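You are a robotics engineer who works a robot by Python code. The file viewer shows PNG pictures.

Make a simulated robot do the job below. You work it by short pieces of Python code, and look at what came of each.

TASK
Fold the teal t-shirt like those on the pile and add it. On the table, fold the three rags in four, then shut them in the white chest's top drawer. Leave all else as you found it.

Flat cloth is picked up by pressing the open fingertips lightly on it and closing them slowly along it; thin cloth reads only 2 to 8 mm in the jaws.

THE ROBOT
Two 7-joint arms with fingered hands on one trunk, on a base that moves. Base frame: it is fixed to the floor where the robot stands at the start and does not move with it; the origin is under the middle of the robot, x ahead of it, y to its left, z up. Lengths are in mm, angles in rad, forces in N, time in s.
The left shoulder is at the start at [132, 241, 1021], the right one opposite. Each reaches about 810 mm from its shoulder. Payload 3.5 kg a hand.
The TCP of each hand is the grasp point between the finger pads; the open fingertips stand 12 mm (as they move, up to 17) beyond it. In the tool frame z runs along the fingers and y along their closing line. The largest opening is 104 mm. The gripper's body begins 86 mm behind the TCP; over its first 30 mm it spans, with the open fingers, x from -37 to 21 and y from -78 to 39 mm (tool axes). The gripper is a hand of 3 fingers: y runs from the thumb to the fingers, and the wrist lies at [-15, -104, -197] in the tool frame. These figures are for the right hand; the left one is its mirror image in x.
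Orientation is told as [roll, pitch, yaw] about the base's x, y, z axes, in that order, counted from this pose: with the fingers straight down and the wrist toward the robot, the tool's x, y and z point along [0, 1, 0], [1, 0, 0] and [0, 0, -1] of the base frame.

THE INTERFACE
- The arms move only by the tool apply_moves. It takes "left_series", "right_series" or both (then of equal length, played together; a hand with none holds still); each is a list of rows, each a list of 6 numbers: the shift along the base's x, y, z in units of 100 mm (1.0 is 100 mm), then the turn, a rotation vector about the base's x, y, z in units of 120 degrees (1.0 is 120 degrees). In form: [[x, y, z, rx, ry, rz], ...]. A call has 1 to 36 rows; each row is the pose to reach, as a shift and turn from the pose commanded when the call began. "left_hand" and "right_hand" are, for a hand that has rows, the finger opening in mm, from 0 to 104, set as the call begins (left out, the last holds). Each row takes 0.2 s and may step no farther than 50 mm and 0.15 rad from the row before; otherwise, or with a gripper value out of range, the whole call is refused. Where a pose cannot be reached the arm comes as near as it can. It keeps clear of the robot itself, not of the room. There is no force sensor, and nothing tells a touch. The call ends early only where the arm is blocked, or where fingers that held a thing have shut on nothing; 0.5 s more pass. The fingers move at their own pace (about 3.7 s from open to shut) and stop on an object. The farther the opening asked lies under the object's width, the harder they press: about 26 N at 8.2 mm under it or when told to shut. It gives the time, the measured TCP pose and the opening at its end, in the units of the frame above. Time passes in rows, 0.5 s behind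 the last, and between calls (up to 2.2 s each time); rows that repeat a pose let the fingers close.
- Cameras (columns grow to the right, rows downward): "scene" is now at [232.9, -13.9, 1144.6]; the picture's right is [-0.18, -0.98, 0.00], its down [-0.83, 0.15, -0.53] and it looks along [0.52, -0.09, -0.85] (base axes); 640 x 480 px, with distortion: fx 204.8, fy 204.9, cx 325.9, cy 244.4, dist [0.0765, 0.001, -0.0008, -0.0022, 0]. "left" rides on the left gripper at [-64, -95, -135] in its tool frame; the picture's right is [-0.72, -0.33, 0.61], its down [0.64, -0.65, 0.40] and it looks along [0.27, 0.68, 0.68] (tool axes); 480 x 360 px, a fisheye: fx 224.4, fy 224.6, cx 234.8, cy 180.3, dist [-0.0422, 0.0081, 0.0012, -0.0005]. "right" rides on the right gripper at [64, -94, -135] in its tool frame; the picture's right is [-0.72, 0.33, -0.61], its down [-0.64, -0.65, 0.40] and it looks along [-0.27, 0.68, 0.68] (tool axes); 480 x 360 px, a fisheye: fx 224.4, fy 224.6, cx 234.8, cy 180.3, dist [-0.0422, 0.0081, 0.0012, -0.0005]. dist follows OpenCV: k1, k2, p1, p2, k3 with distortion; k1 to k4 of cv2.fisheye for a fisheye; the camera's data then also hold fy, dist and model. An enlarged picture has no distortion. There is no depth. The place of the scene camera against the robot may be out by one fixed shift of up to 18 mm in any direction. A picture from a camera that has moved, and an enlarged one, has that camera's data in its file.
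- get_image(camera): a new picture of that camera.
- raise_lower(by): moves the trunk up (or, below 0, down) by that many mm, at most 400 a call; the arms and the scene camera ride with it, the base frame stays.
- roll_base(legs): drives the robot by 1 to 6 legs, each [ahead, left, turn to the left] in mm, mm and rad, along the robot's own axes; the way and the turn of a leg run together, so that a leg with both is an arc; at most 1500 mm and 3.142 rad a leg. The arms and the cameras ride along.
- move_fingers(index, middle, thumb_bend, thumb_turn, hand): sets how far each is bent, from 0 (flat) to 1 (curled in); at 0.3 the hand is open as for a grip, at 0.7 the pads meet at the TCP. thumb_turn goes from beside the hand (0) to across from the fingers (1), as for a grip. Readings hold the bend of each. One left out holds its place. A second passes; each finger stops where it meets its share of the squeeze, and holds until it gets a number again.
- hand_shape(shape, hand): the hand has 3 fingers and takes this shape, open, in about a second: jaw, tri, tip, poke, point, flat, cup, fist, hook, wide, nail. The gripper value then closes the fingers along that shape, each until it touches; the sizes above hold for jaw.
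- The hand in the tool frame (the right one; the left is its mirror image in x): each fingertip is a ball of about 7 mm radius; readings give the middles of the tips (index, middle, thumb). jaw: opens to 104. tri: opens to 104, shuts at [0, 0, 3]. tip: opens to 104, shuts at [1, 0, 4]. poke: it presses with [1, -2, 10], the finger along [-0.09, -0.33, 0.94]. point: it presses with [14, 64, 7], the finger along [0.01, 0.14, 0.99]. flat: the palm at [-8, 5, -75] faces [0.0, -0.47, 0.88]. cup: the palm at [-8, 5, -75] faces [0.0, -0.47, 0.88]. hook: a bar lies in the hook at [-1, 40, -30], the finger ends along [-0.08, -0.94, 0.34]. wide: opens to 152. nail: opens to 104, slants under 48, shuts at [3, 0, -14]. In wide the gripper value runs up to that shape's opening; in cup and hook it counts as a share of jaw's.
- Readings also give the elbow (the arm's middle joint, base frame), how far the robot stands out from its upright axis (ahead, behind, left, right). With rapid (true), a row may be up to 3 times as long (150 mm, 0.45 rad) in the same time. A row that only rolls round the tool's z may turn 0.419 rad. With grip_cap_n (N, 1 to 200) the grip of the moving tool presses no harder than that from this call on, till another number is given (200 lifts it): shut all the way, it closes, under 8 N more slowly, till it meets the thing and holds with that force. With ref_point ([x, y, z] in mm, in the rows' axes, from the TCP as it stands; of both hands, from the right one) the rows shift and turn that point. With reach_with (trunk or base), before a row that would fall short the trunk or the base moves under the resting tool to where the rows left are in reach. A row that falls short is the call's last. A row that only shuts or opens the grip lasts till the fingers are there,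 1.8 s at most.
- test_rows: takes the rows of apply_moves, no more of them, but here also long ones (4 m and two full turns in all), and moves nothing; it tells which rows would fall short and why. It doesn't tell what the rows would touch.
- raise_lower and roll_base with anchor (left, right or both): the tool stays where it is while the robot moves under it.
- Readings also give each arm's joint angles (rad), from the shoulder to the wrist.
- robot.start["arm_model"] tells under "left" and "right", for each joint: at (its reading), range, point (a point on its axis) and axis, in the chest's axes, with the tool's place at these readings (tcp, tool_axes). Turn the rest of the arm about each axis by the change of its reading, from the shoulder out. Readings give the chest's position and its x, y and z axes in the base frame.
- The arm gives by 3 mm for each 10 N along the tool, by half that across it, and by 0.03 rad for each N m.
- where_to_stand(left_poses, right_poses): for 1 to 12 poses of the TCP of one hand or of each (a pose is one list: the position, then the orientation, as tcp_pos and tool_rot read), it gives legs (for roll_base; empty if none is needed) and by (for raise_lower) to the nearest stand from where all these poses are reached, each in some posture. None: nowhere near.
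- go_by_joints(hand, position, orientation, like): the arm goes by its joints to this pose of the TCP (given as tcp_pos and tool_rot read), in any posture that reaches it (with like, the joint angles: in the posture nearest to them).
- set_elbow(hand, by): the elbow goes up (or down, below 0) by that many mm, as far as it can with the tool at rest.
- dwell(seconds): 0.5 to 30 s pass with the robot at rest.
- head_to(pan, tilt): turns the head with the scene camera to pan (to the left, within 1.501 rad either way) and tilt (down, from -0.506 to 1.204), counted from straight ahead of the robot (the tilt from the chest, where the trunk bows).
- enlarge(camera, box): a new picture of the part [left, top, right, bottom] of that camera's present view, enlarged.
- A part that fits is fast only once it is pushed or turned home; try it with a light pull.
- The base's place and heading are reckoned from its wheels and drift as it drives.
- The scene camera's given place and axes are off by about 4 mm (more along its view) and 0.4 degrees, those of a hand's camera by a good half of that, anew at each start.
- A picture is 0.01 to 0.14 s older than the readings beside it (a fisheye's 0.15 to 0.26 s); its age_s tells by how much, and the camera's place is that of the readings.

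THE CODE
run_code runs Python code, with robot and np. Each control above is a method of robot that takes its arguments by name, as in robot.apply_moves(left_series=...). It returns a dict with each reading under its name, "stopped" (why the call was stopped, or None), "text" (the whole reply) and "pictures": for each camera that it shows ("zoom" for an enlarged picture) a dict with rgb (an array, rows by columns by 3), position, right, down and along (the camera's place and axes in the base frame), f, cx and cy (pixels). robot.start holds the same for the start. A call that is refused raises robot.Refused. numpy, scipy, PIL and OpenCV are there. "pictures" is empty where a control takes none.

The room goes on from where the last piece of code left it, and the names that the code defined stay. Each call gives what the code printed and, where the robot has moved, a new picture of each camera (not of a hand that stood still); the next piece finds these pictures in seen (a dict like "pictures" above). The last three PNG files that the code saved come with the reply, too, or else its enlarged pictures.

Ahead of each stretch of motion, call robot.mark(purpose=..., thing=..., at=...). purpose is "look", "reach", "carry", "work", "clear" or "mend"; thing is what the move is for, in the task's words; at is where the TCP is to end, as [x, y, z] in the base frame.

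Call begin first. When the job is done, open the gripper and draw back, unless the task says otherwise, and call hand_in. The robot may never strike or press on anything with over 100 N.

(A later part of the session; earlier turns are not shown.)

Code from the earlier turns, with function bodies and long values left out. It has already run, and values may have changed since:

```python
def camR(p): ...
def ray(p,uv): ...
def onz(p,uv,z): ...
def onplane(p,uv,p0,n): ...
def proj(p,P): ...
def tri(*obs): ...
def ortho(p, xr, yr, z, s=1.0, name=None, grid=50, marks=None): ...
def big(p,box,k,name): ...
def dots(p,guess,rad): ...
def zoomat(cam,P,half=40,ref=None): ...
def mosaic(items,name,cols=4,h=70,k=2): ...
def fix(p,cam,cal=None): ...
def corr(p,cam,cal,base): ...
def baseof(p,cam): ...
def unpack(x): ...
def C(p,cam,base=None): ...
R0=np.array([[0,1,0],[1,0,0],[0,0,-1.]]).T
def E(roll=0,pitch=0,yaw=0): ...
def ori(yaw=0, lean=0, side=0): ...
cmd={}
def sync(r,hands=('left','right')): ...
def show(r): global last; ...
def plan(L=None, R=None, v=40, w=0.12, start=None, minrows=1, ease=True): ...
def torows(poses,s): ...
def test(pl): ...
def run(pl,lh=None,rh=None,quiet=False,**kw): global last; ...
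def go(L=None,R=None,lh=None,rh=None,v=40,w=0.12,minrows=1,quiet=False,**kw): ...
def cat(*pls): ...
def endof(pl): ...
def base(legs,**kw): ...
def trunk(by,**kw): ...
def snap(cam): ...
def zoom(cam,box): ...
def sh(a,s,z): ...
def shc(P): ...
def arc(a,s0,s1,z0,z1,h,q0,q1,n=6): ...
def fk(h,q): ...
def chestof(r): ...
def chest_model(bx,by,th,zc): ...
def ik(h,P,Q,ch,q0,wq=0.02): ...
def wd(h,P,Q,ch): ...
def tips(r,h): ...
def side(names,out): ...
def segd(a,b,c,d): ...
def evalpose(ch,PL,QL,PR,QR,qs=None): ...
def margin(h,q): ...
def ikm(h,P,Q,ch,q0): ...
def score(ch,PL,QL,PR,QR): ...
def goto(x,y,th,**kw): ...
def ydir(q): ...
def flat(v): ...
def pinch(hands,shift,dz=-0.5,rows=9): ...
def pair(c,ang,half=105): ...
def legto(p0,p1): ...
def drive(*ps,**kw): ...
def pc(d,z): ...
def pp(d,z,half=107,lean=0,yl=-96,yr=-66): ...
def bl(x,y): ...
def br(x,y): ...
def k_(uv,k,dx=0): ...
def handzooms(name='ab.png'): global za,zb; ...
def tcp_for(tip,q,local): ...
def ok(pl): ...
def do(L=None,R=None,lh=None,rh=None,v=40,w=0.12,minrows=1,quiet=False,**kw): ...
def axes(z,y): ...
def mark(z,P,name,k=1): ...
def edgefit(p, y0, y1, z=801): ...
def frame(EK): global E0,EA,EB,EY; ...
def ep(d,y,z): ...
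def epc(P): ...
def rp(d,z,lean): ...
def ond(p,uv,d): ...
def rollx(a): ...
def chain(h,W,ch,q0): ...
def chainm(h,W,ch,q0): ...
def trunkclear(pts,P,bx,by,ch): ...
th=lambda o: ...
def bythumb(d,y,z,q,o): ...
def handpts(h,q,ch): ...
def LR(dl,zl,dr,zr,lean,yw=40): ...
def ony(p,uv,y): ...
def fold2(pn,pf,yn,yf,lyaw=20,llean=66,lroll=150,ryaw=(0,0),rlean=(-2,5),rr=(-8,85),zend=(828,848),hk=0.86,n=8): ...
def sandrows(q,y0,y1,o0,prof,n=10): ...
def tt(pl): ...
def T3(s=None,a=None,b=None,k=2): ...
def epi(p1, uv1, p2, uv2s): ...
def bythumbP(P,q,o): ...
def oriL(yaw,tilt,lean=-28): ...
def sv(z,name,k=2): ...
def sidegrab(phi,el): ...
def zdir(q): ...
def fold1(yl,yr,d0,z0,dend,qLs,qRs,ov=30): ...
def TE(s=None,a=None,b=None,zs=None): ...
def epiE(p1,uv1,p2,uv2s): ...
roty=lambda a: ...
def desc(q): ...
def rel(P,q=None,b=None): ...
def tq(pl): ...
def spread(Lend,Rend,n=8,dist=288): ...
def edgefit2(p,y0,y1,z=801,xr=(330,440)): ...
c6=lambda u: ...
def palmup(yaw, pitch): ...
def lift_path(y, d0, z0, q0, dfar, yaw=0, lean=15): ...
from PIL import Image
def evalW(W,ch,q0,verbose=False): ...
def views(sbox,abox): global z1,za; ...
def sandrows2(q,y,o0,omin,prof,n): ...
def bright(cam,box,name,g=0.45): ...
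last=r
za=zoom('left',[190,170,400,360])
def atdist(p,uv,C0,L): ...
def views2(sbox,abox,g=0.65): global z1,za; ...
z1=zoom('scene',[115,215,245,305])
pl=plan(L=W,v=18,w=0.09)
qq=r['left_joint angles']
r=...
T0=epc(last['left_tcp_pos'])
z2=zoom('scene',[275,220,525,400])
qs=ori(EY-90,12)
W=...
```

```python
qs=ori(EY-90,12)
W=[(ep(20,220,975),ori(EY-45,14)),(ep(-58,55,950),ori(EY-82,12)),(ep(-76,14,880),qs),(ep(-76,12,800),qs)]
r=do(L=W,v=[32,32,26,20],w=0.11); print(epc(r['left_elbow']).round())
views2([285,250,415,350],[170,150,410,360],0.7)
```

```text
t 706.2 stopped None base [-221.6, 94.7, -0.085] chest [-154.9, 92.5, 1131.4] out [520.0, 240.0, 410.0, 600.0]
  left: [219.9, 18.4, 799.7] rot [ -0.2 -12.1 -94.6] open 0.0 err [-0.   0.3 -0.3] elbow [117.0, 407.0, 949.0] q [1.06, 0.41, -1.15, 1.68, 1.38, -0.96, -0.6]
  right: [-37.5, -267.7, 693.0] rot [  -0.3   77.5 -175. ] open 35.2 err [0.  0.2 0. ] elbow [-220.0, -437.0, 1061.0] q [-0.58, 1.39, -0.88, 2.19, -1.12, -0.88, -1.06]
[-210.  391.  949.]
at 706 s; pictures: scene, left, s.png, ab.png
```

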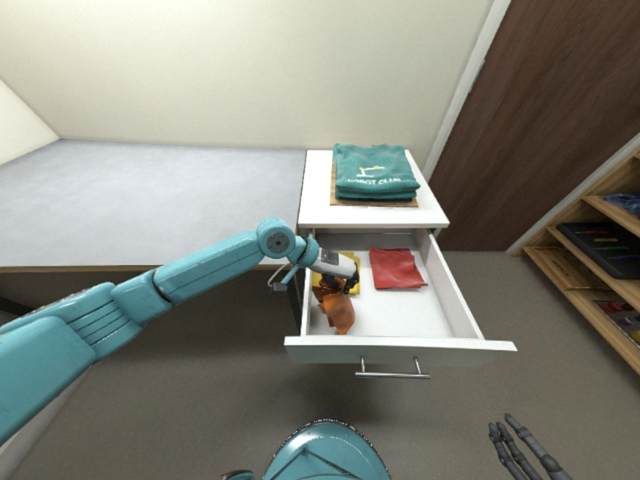

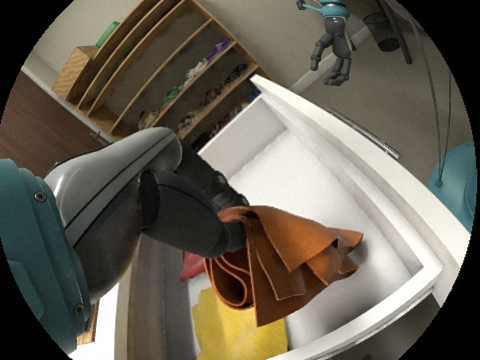

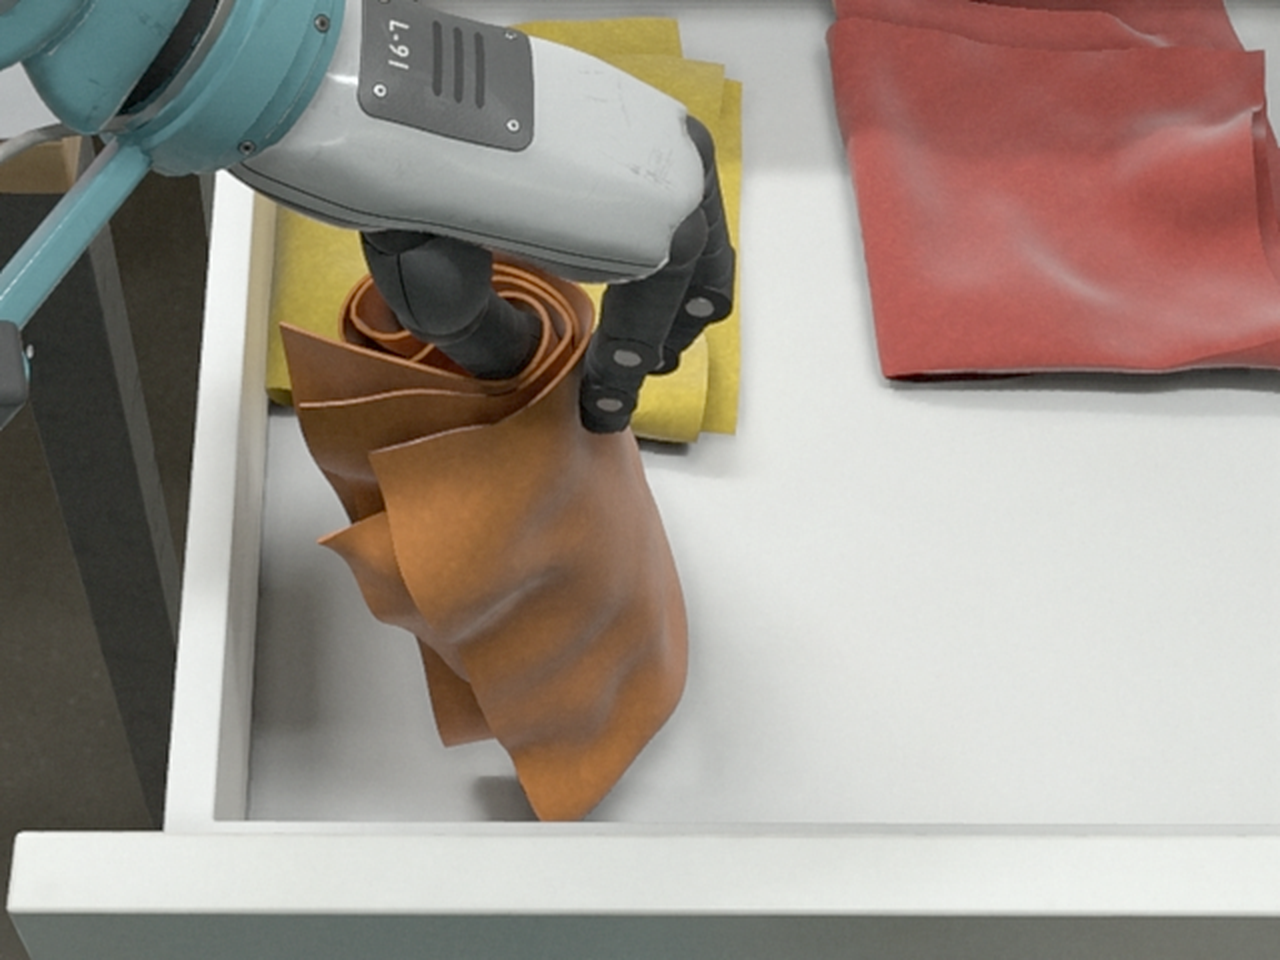

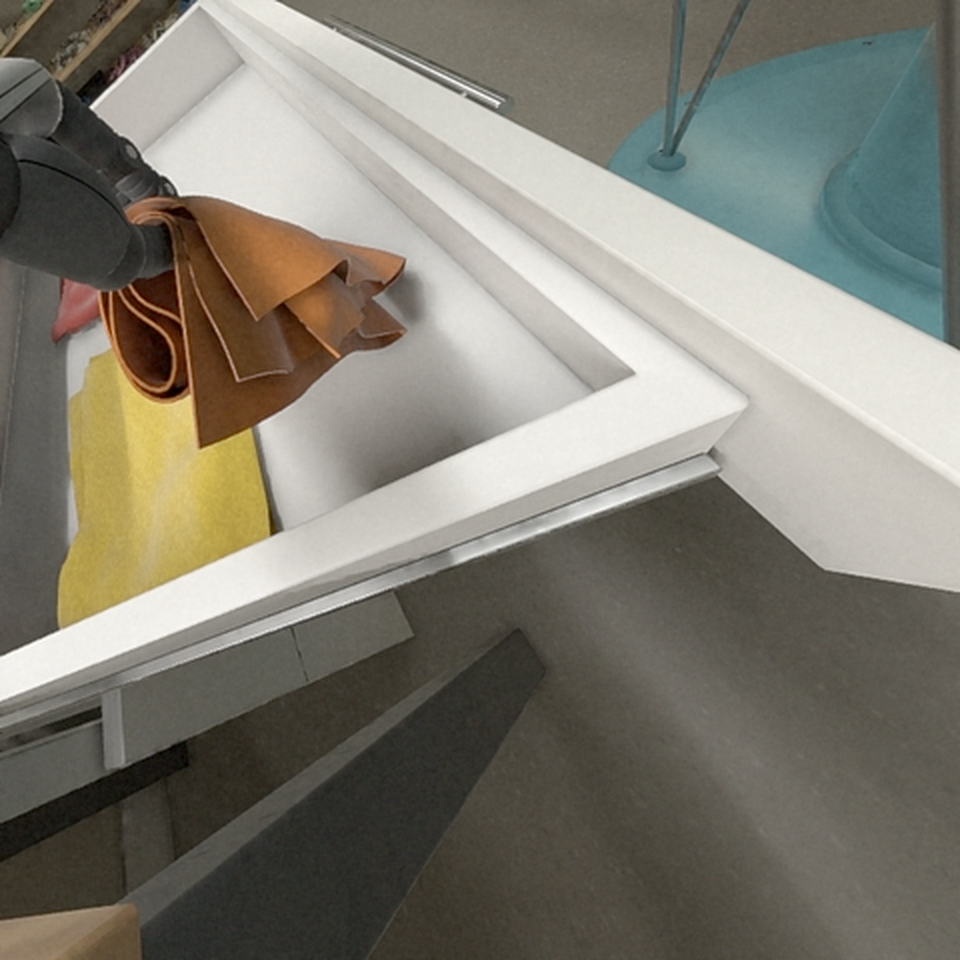

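```python
r=do(L=[(ep(-76,-4,781),qs),(ep(-76,-40,758),qs),(ep(-76,-84,729),ori(EY-90,9))],v=13); print(epc(r['left_elbow']).round())
views2([295,255,425,355],[170,150,430,360],0.7)
```

```text
t 709.8 stopped None base [-221.6, 94.7, -0.085] chest [-154.9, 92.6, 1131.4] out [520.0, 240.0, 300.0, 600.0]
  left: [212.0, -77.5, 729.4] rot [ -0.1  -9.3 -94.7] open 0.0 err [-0.1  0.   0.4] elbow [113.0, 305.0, 930.0] q [1.03, 0.07, -1.25, 1.28, 1.25, -0.86, -0.64]
  right: [-37.5, -267.6, 693.0] rot [  -0.3   77.5 -175. ] open 35.2 err [0.  0.3 0. ] elbow [-220.0, -437.0, 1061.0] q [-0.58, 1.39, -0.88, 2.19, -1.12, -0.88, -1.06]
[-206.  289.  930.]
at 710 s; pictures: scene, left, s.png, ab.png
```

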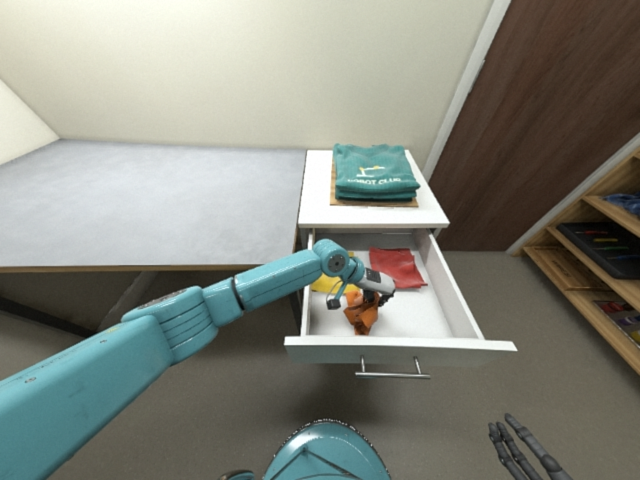

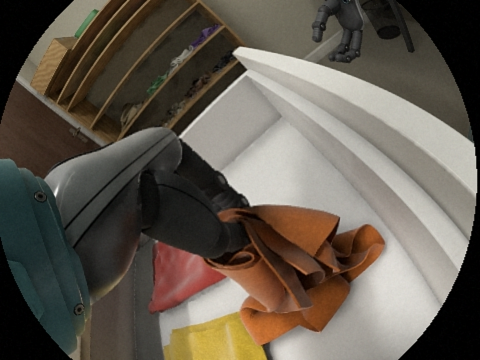

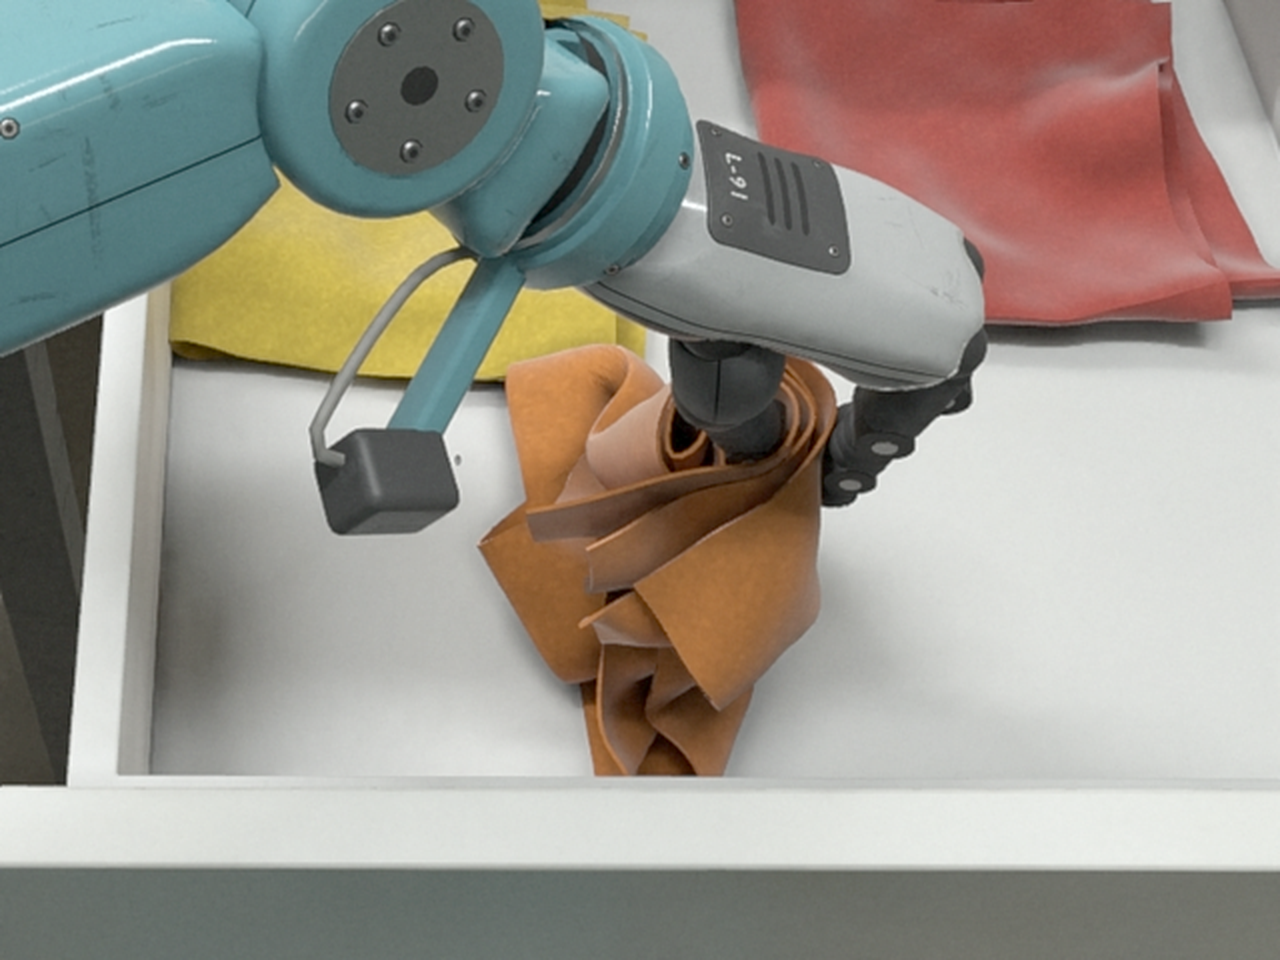

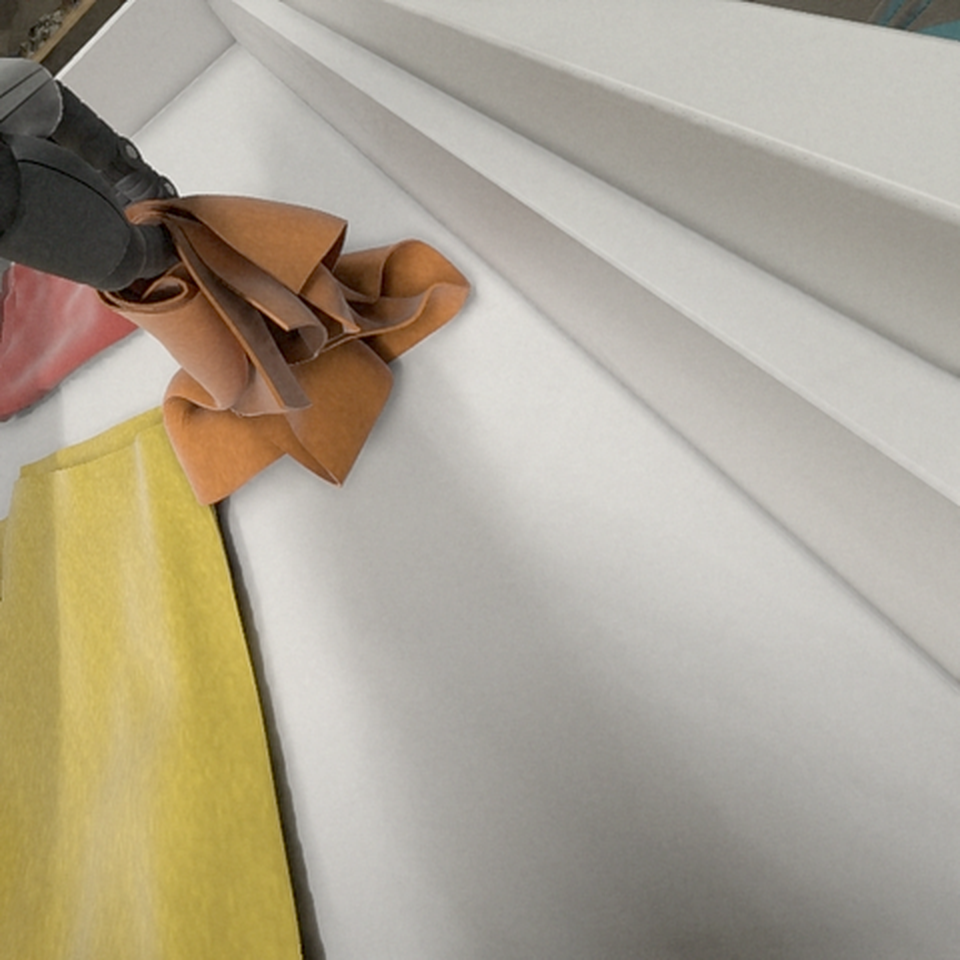

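```python
r=do(L=[(ep(-77,-112,724),ori(EY-90,6)),(ep(-78,-134,704),ori(EY-90,6)),(ep(-78,-146,682),ori(EY-90,9))],v=10); print(epc(r['left_elbow']).round())
views2([320,265,440,355],[170,130,430,360],0.7)
```

```text
t 712.2 stopped None base [-221.6, 94.7, -0.085] chest [-154.7, 92.5, 1131.1] out [520.0, 240.0, 300.0, 600.0]
  left: [205.3, -139.0, 682.2] rot [ -0.2  -9.1 -94.5] open 0.0 err [0.2 0.2 0.2] elbow [106.0, 228.0, 947.0] q [1.09, -0.18, -1.45, 0.85, 1.48, -0.66, -0.83]
  right: [-37.5, -267.6, 693.0] rot [  -0.3   77.5 -175. ] open 35.2 err [0.  0.3 0. ] elbow [-220.0, -437.0, 1061.0] q [-0.58, 1.39, -0.88, 2.19, -1.12, -0.88, -1.06]
[-207.  212.  947.]
at 713 s; pictures: scene, left, s.png, ab.png
```

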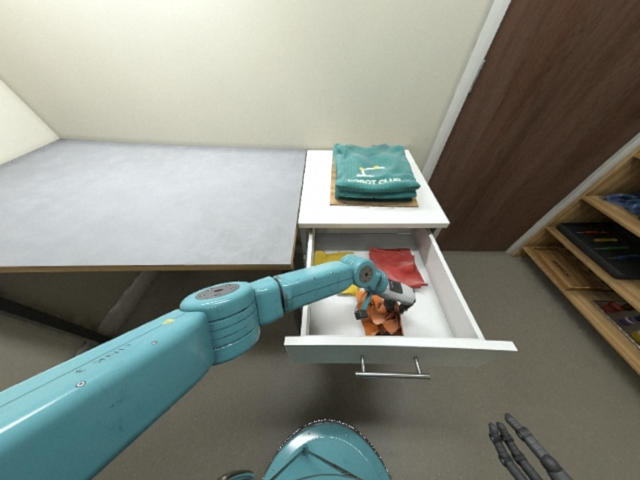

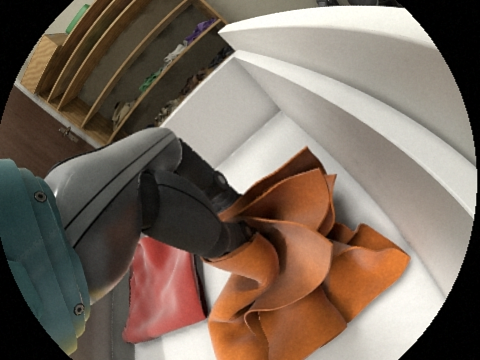

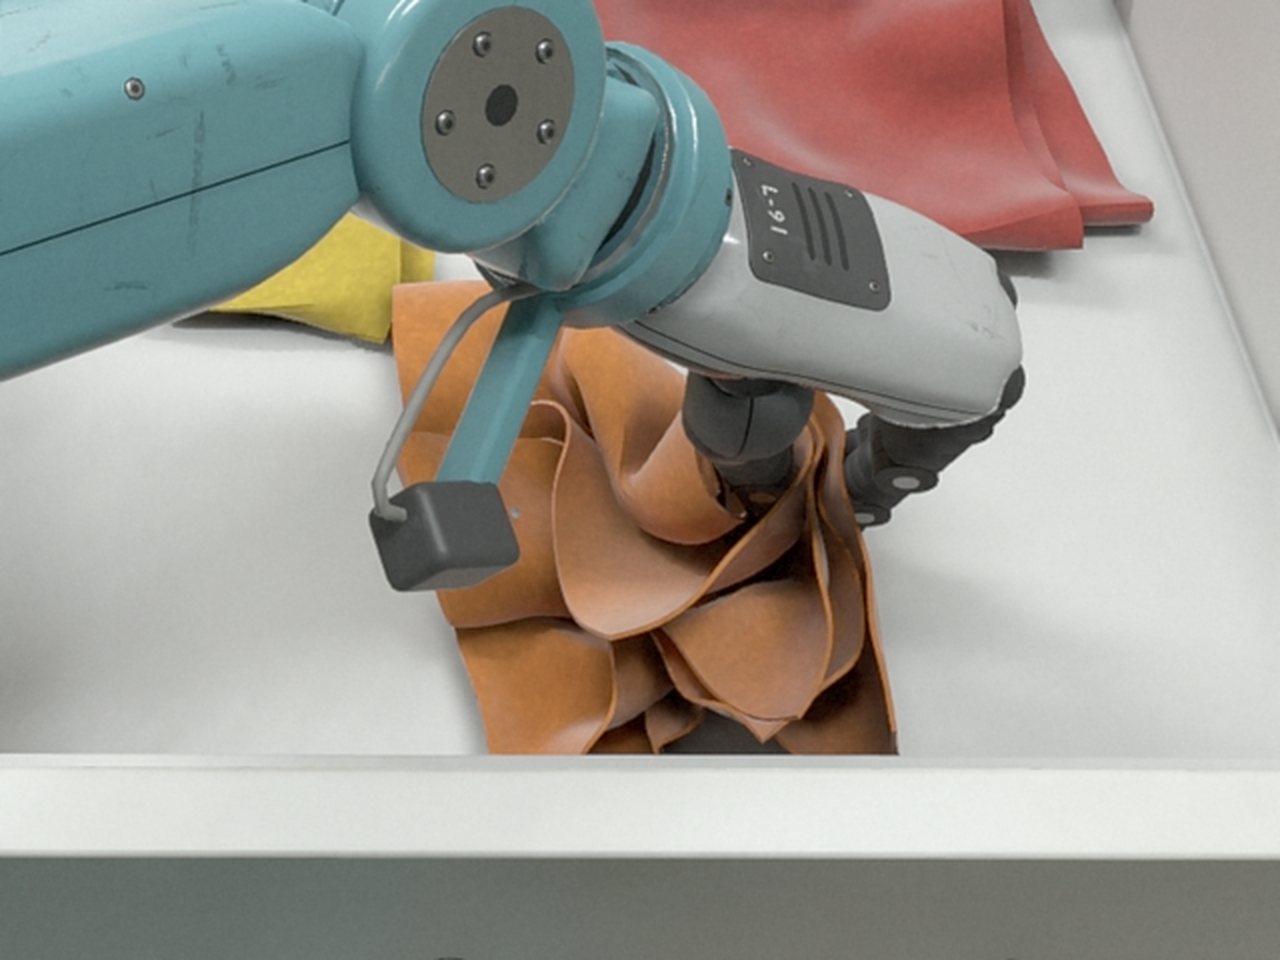

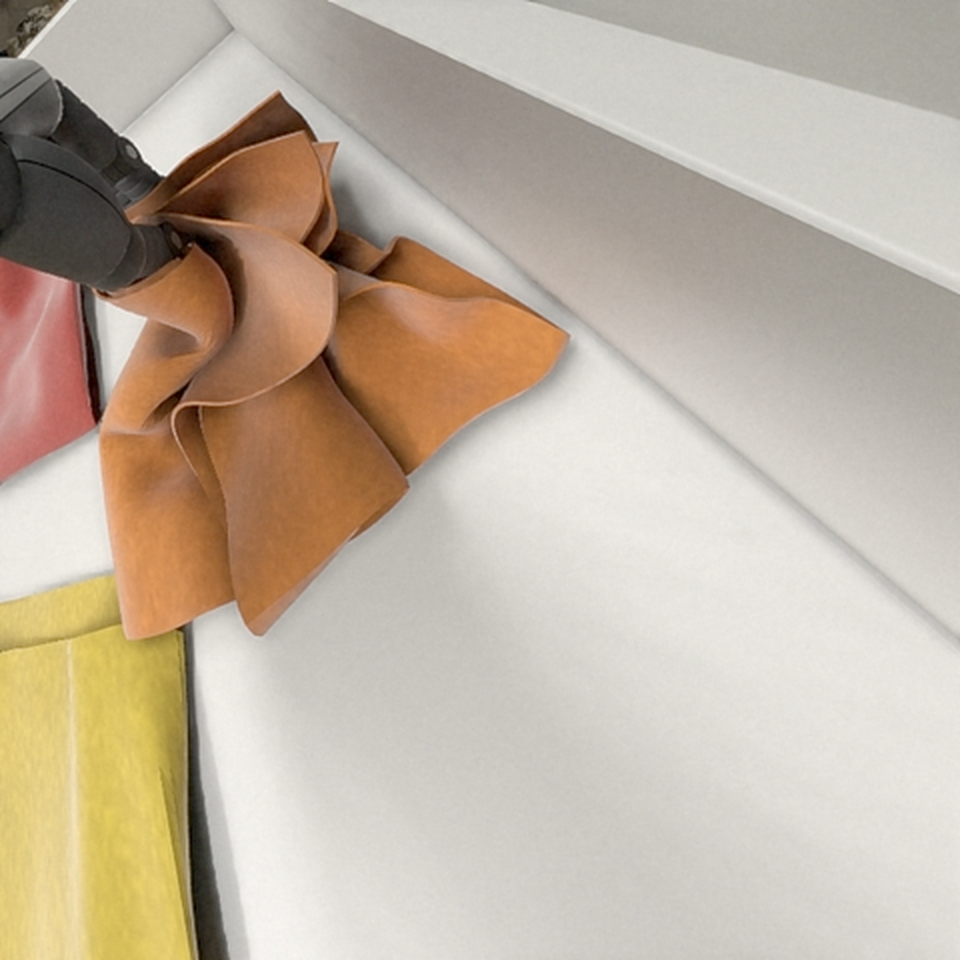

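```python
print([epc(t).round() for t in tips(last,'left')])
TE((393,286),(128,638)); TE((612,638),(337,272)); TE((763,742),(337,143)); TE((800,716),(305,131)); TE((455,627),(408,482)); TE((560,405),(178,406))
for uv,z in [((258,635),665),((570,337),652),((278,92),690),((400,238),660),((103,430),665)]: print(uv,epc(onz(za,k_(uv,2),z)).round())
rows=[]
for t in np.arange(1,16)*0.2:
    o=min(28*t,26)
    q=ori(EY+np.interp(t,[0,0.8,3.0],[-90,-90,-118]),np.interp(t,[0,1.6],[9,18]))
    rows.append(bythumb(np.interp(t,[0,0.6,1.7,3.0],[-78,-78,-82,-118]),np.interp(t,[0,0.6,1.7,3.0],[-138,-140,-166,-168]),np.interp(t,[0,0.6],[676,667]),q,o))
print(epc(rows[-1][0]).round())
for zc in [1131,1075]:
    ch2=chest_model(-229.1,97.2,-0.084,zc)
    print(evalW([cmd['left']]+rows[2::3],ch2,np.array(last['left_joint angles']),True)[:2])
def campos(P,q): return epc(P+q.as_matrix()@R0@np.array([-67,-103,-143.]))
print([campos(*x).round() for x in rows[2::3]], epc(np.array(za['position'])).round(), campos(*cmd['left']).round())
```

```text
[array([ -85., -148.,  679.]), array([ -69., -150.,  677.]), array([ -78., -136.,  677.])]
[ -6.9 -37.6 662.2] [0.2 0.2]
[-131.1  -72.6  715.4] [0.5 0.5]
[-151.9 -107.6  705.3] [0.1 0.1]
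[-147.3 -116.4  708.3] [0.6 0.6]
[-110.5  -43.3  668.8] [0. 0.]
[-50.  -82.  669.9] [2.4 2.4]
(258, 635) [-55. -30. 665.]
(570, 337) [-162.  -56.  652.]
(278, 92) [-152. -159.  690.]
(400, 238) [-149.  -96.  660.]
(103, 430) [ -8. -93. 665.]
[-127. -185.  676.]
   [1.15, -0.19, -1.57, 0.83, 1.63, -0.6, -0.85] 0.22 [-202.  210.  959.] [-63. -12. 860.]
   [1.12, -0.22, -1.57, 0.74, 1.79, -0.56, -1.04] 0.18 [-209.  201.  954.] [-63. -11. 844.]
   [1.13, -0.35, -1.57, 0.48, 2.1, -0.66, -1.42] 0.05 [-221.  165.  963.] [-53. -21. 837.]
   [1.13, -0.4, -1.57, 0.37, 2.23, -0.76, -1.62] -0.11 [-227.  150.  967.] [-52. -25. 836.]
   [1.12, -0.4, -1.57, 0.39, 2.2, -0.84, -1.67] -0.15 [-227.  150.  967.] [-55. -29. 838.]
   [1.12, -0.4, -1.57, 0.42, 2.16, -0.91, -1.71] -0.19 [-227.  150.  967.] [-60. -35. 840.]
([0.22, 0.18, 0.05, -0.11, -0.15, -0.19], [-0.19, -0.22, -0.35, -0.4, -0.4, -0.4])
   [1.3, -0.07, -1.57, 1.19, 1.38, -0.65, -0.45] 0.33 [-160.  244.  918.] [-63. -12. 860.]
   [1.27, -0.08, -1.57, 1.14, 1.45, -0.59, -0.55] 0.32 [-166.  241.  910.] [-63. -11. 844.]
   [1.26, -0.14, -1.57, 1.01, 1.7, -0.59, -0.86] 0.26 [-169.  222.  911.] [-53. -21. 837.]
   [1.27, -0.23, -1.57, 0.84, 1.98, -0.69, -1.2] 0.18 [-174.  198.  917.] [-39. -32. 832.]
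   [1.27, -0.27, -1.57, 0.78, 2.05, -0.8, -1.34] 0.13 [-177.  187.  919.] [-38. -40. 832.]
   [1.27, -0.32, -1.57, 0.7, 2.09, -0.92, -1.47] 0.08 [-183.  172.  922.] [-38. -50. 832.]
([0.33, 0.32, 0.26, 0.18, 0.13, 0.08], [-0.07, -0.08, -0.14, -0.23, -0.27, -0.32])
[array([-145.,  -24.,  791.]), array([-136.,  -30.,  785.]), array([-123.,  -31.,  781.]), array([-121.,  -28.,  781.]), array([-119.,  -28.,  781.])] [-141.  -33.  800.] [-145.  -22.  807.]
at 713 s; pictures: none, as the robot has not moved
```

```python
robot.mark(purpose='work',thing='orange rag',at=rows[-1][0].round().tolist())
r=trunk(-58,anchor='left'); print(epc(r['left_elbow']).round(),epc(cmd['left'][0]).round())
pl={'left':rows}
if r['stopped'] is None and epc(r['left_elbow'])[2]>880 and tt(pl):
    r=run(pl,lh=26); print(epc(r['left_elbow']).round())
views2([320,265,460,365],[170,130,430,360],0.7)
```

```text
t 714.2 stopped None base [-221.6, 94.7, -0.085] chest [-132.4, 90.6, 1073.1] out [510.0, 240.0, 300.0, 600.0]
  left: [205.3, -138.9, 682.7] rot [ -0.2  -9.  -94.5] open 0.0 err [0. 0. 0.] elbow [153.0, 258.0, 905.0] q [1.25, -0.07, -1.5, 1.21, 1.3, -0.71, -0.44]
  right: [-38.2, -267.8, 635.7] rot [  -0.3   77.5 -175. ] open 35.2 err [0. 0. 0.] elbow [-205.0, -438.0, 1003.0] q [-0.61, 1.38, -0.87, 2.18, -1.2, -0.92, -1.02]
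[-162.  246.  905.] [ -78. -146.  683.]
15 every row is in reach left 
t 717.7 stopped None base [-221.6, 94.7, -0.085] chest [-132.1, 90.7, 1072.9] out [540.0, 240.0, 310.0, 600.0]
  left: [152.5, -174.0, 676.1] rot [   0.5  -18.1 -122.9] open 25.6 err [-0.6 -0.1 -0.2] elbow [126.0, 191.0, 909.0] q [1.22, -0.31, -1.45, 0.74, 1.92, -0.95, -1.41]
  right: [-38.0, -267.8, 635.2] rot [  -0.2   77.5 -175. ] open 35.2 err [ 0.2  0.  -0.5] elbow [-205.0, -438.0, 1003.0] q [-0.61, 1.38, -0.87, 2.18, -1.2, -0.92, -1.02]
[-184.  177.  909.]
at 718 s; pictures: scene, right, left, s.png, ab.png
```

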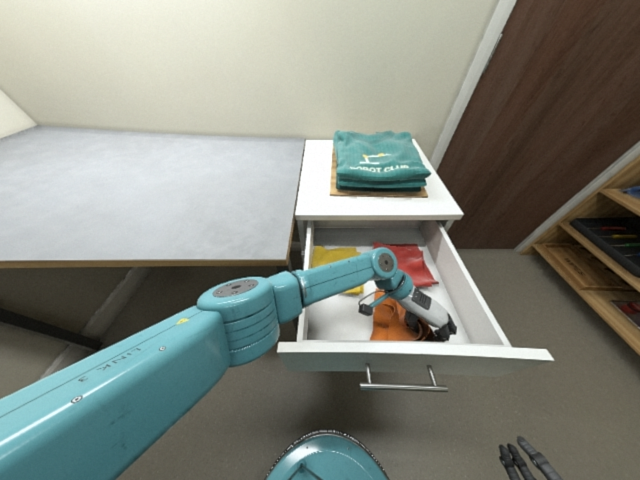

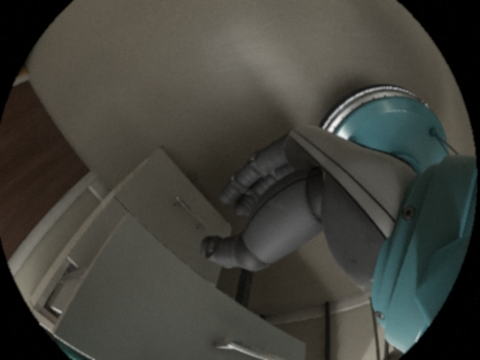

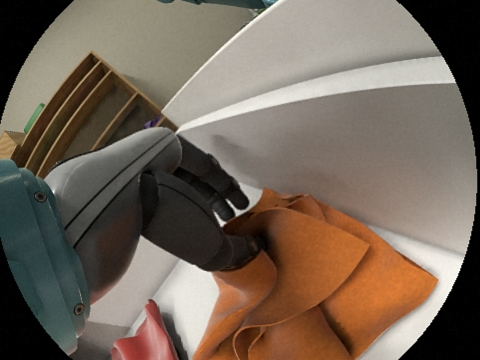

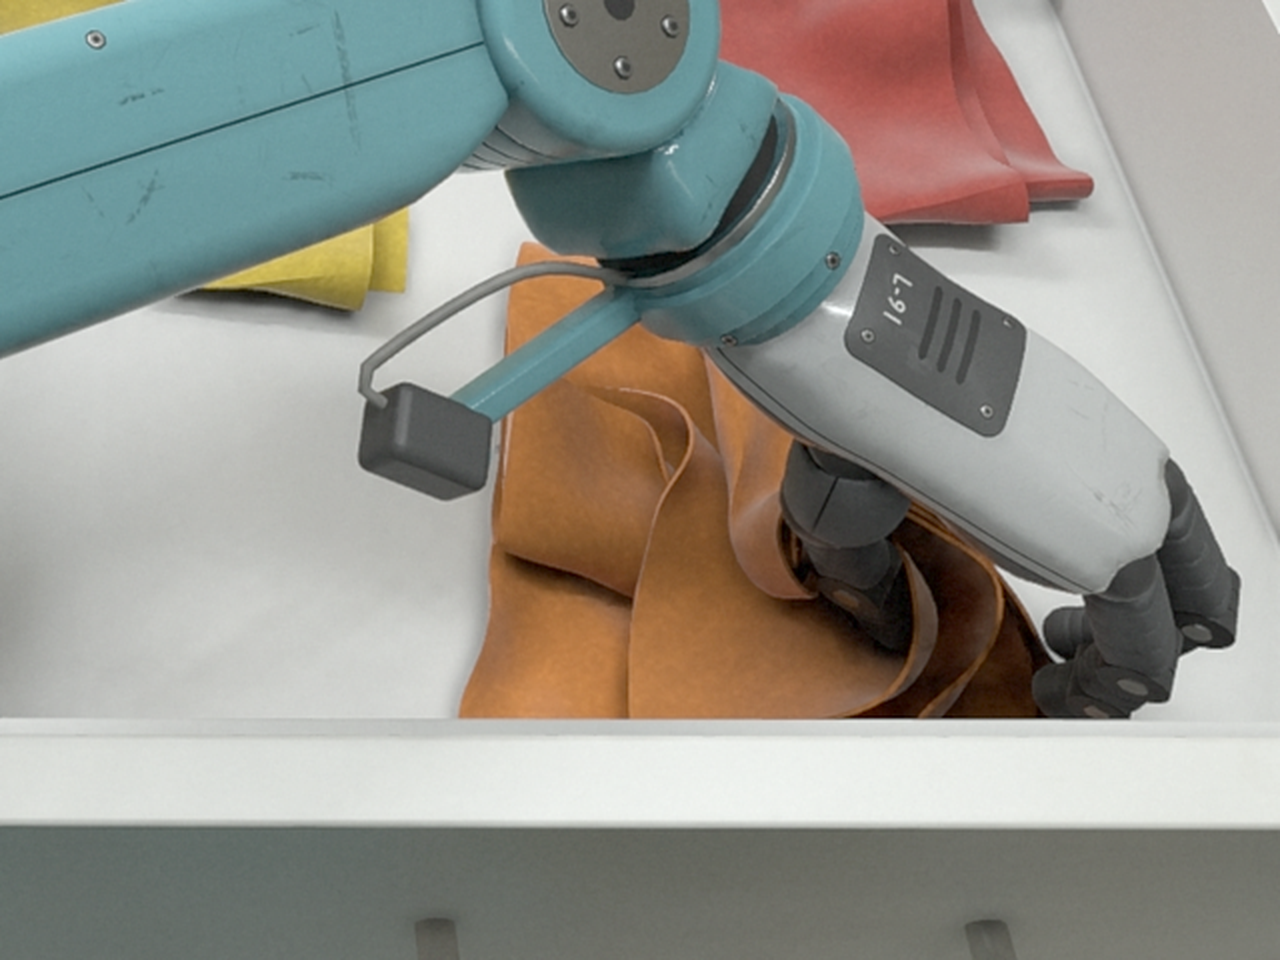

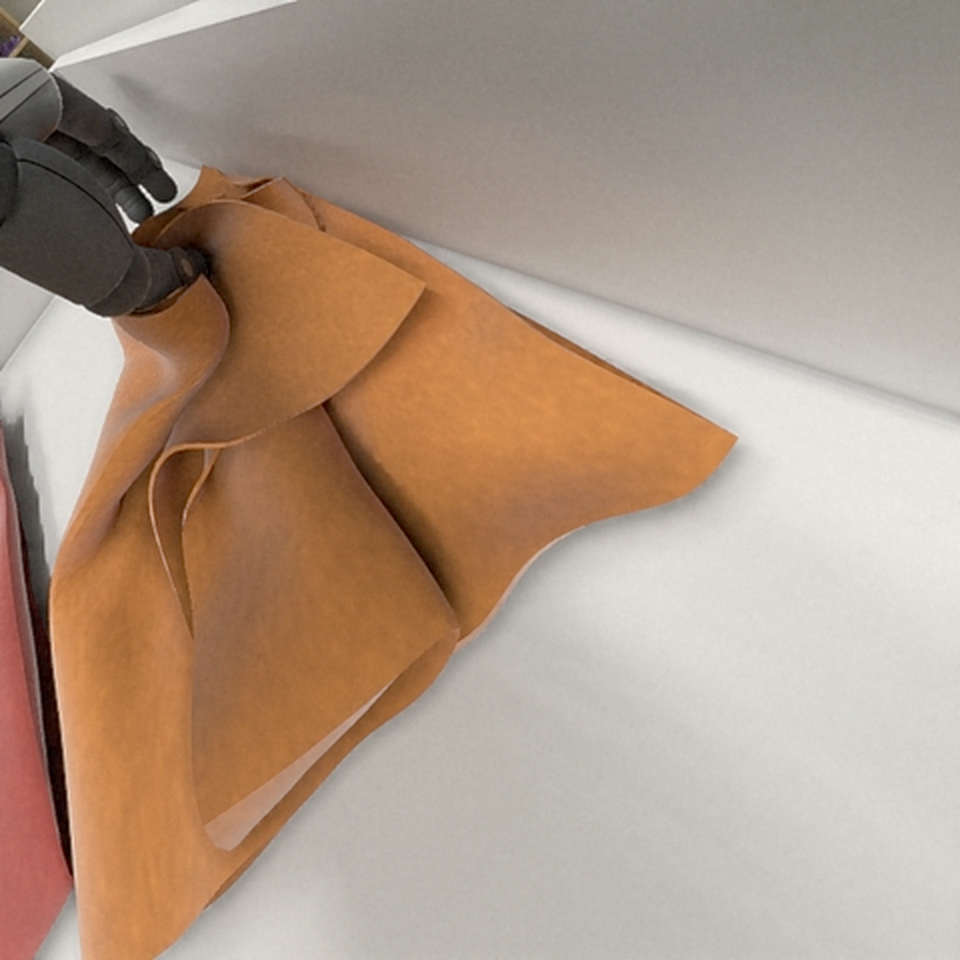

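```python
robot.mark(purpose='mend',thing='orange rag',at=ep(-90,-165,765).round().tolist())
r=do(L=[(ep(-125,-186,720),ori(EY-118,18)),(ep(-90,-165,770),ori(EY-112,16))],v=[16,22]); print(epc(r['left_elbow']).round())
views2([330,255,470,355],[170,150,430,360],0.7)
```

```text
t 719.4 stopped None base [-221.6, 94.7, -0.085] chest [-132.2, 90.4, 1072.7] out [570.0, 240.0, 300.0, 600.0]
  left: [191.5, -157.9, 769.8] rot [   0.1  -16.  -116.8] open 25.6 err [-0.1 -0.8 -0.2] elbow [171.0, 233.0, 954.0] q [1.43, -0.15, -1.45, 1.07, 1.89, -0.92, -1.04]
  right: [-38.1, -268.0, 635.1] rot [  -0.3   77.5 -175.1] open 35.2 err [ 0.1 -0.2 -0.6] elbow [-205.0, -438.0, 1003.0] q [-0.61, 1.38, -0.87, 2.18, -1.2, -0.92, -1.02]
[-142.  222.  954.]
at 719 s; pictures: scene, left, s.png, ab.png
```

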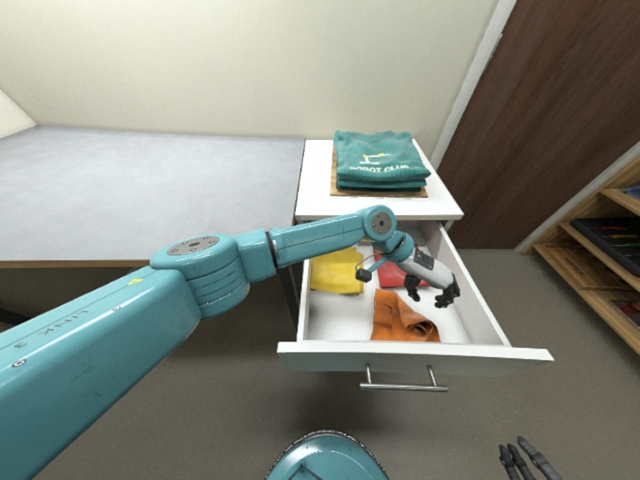

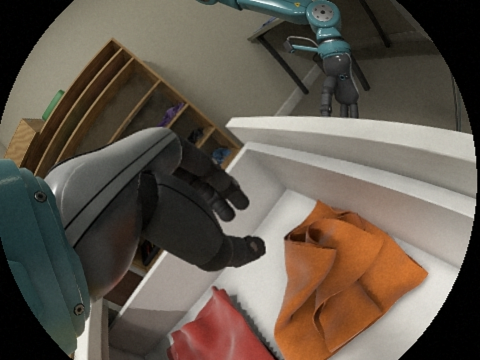

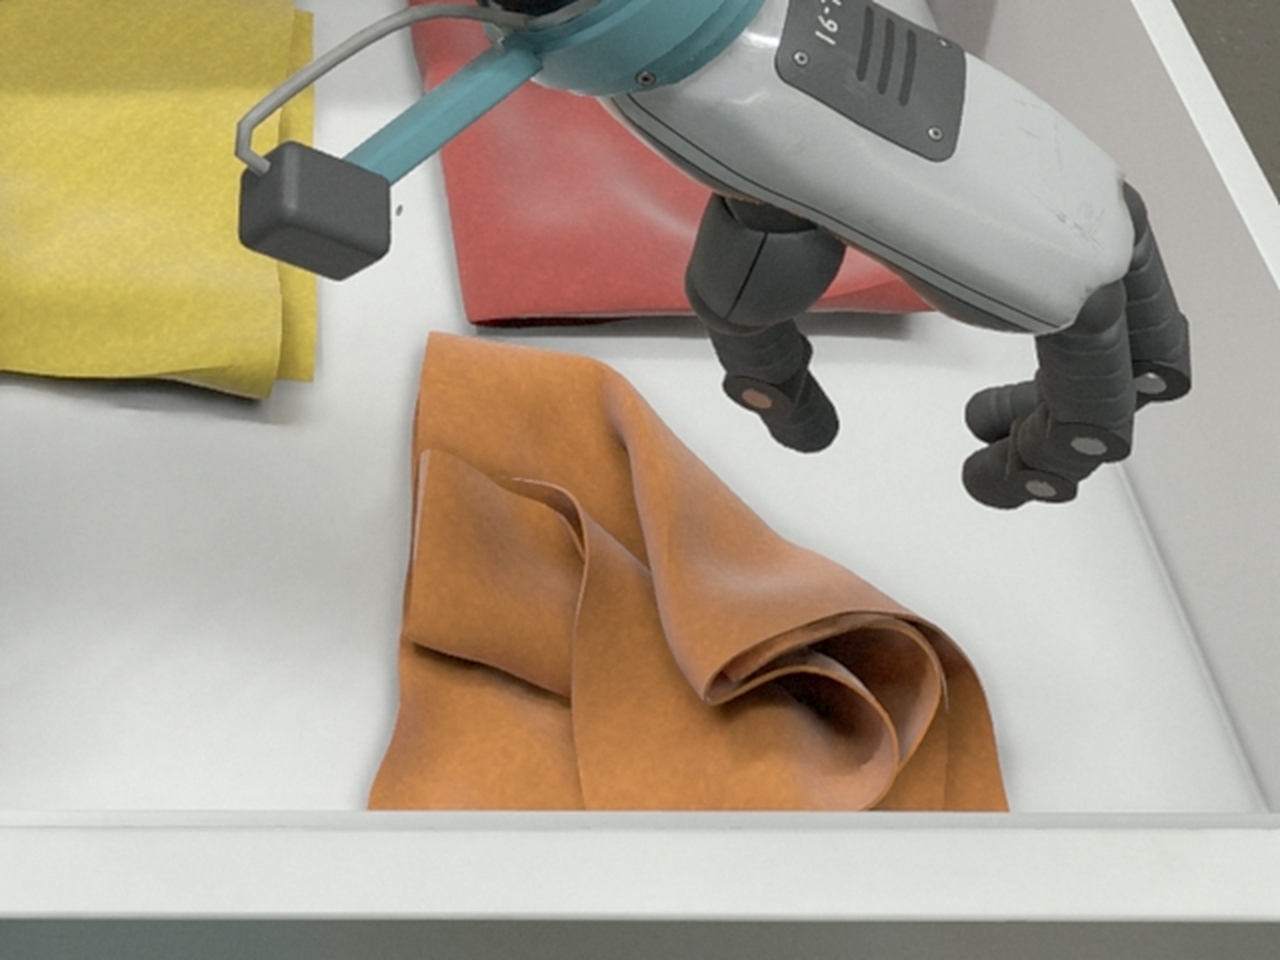

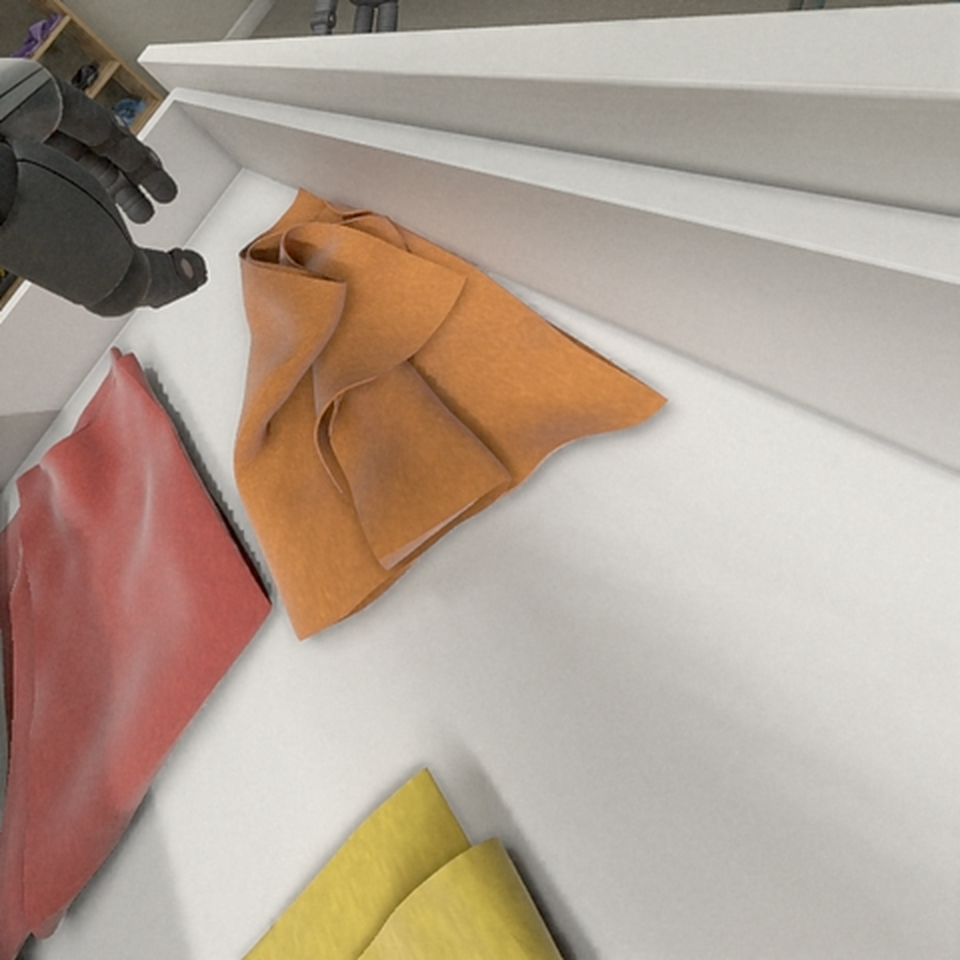

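```python
z1=zoom('scene',[362,280,450,346]); za=zoom('left',[265,190,440,360])
for z,n in((z1,'s.png'),(za,'ab.png')):
    im=(255*(z['rgb']/255.)**0.7).astype(np.uint8)
    Image.fromarray(im).resize((im.shape[1]*2,im.shape[0]*2),Image.LANCZOS).save(n)
```

```text
at 719 s; pictures: s.png, ab.png
```

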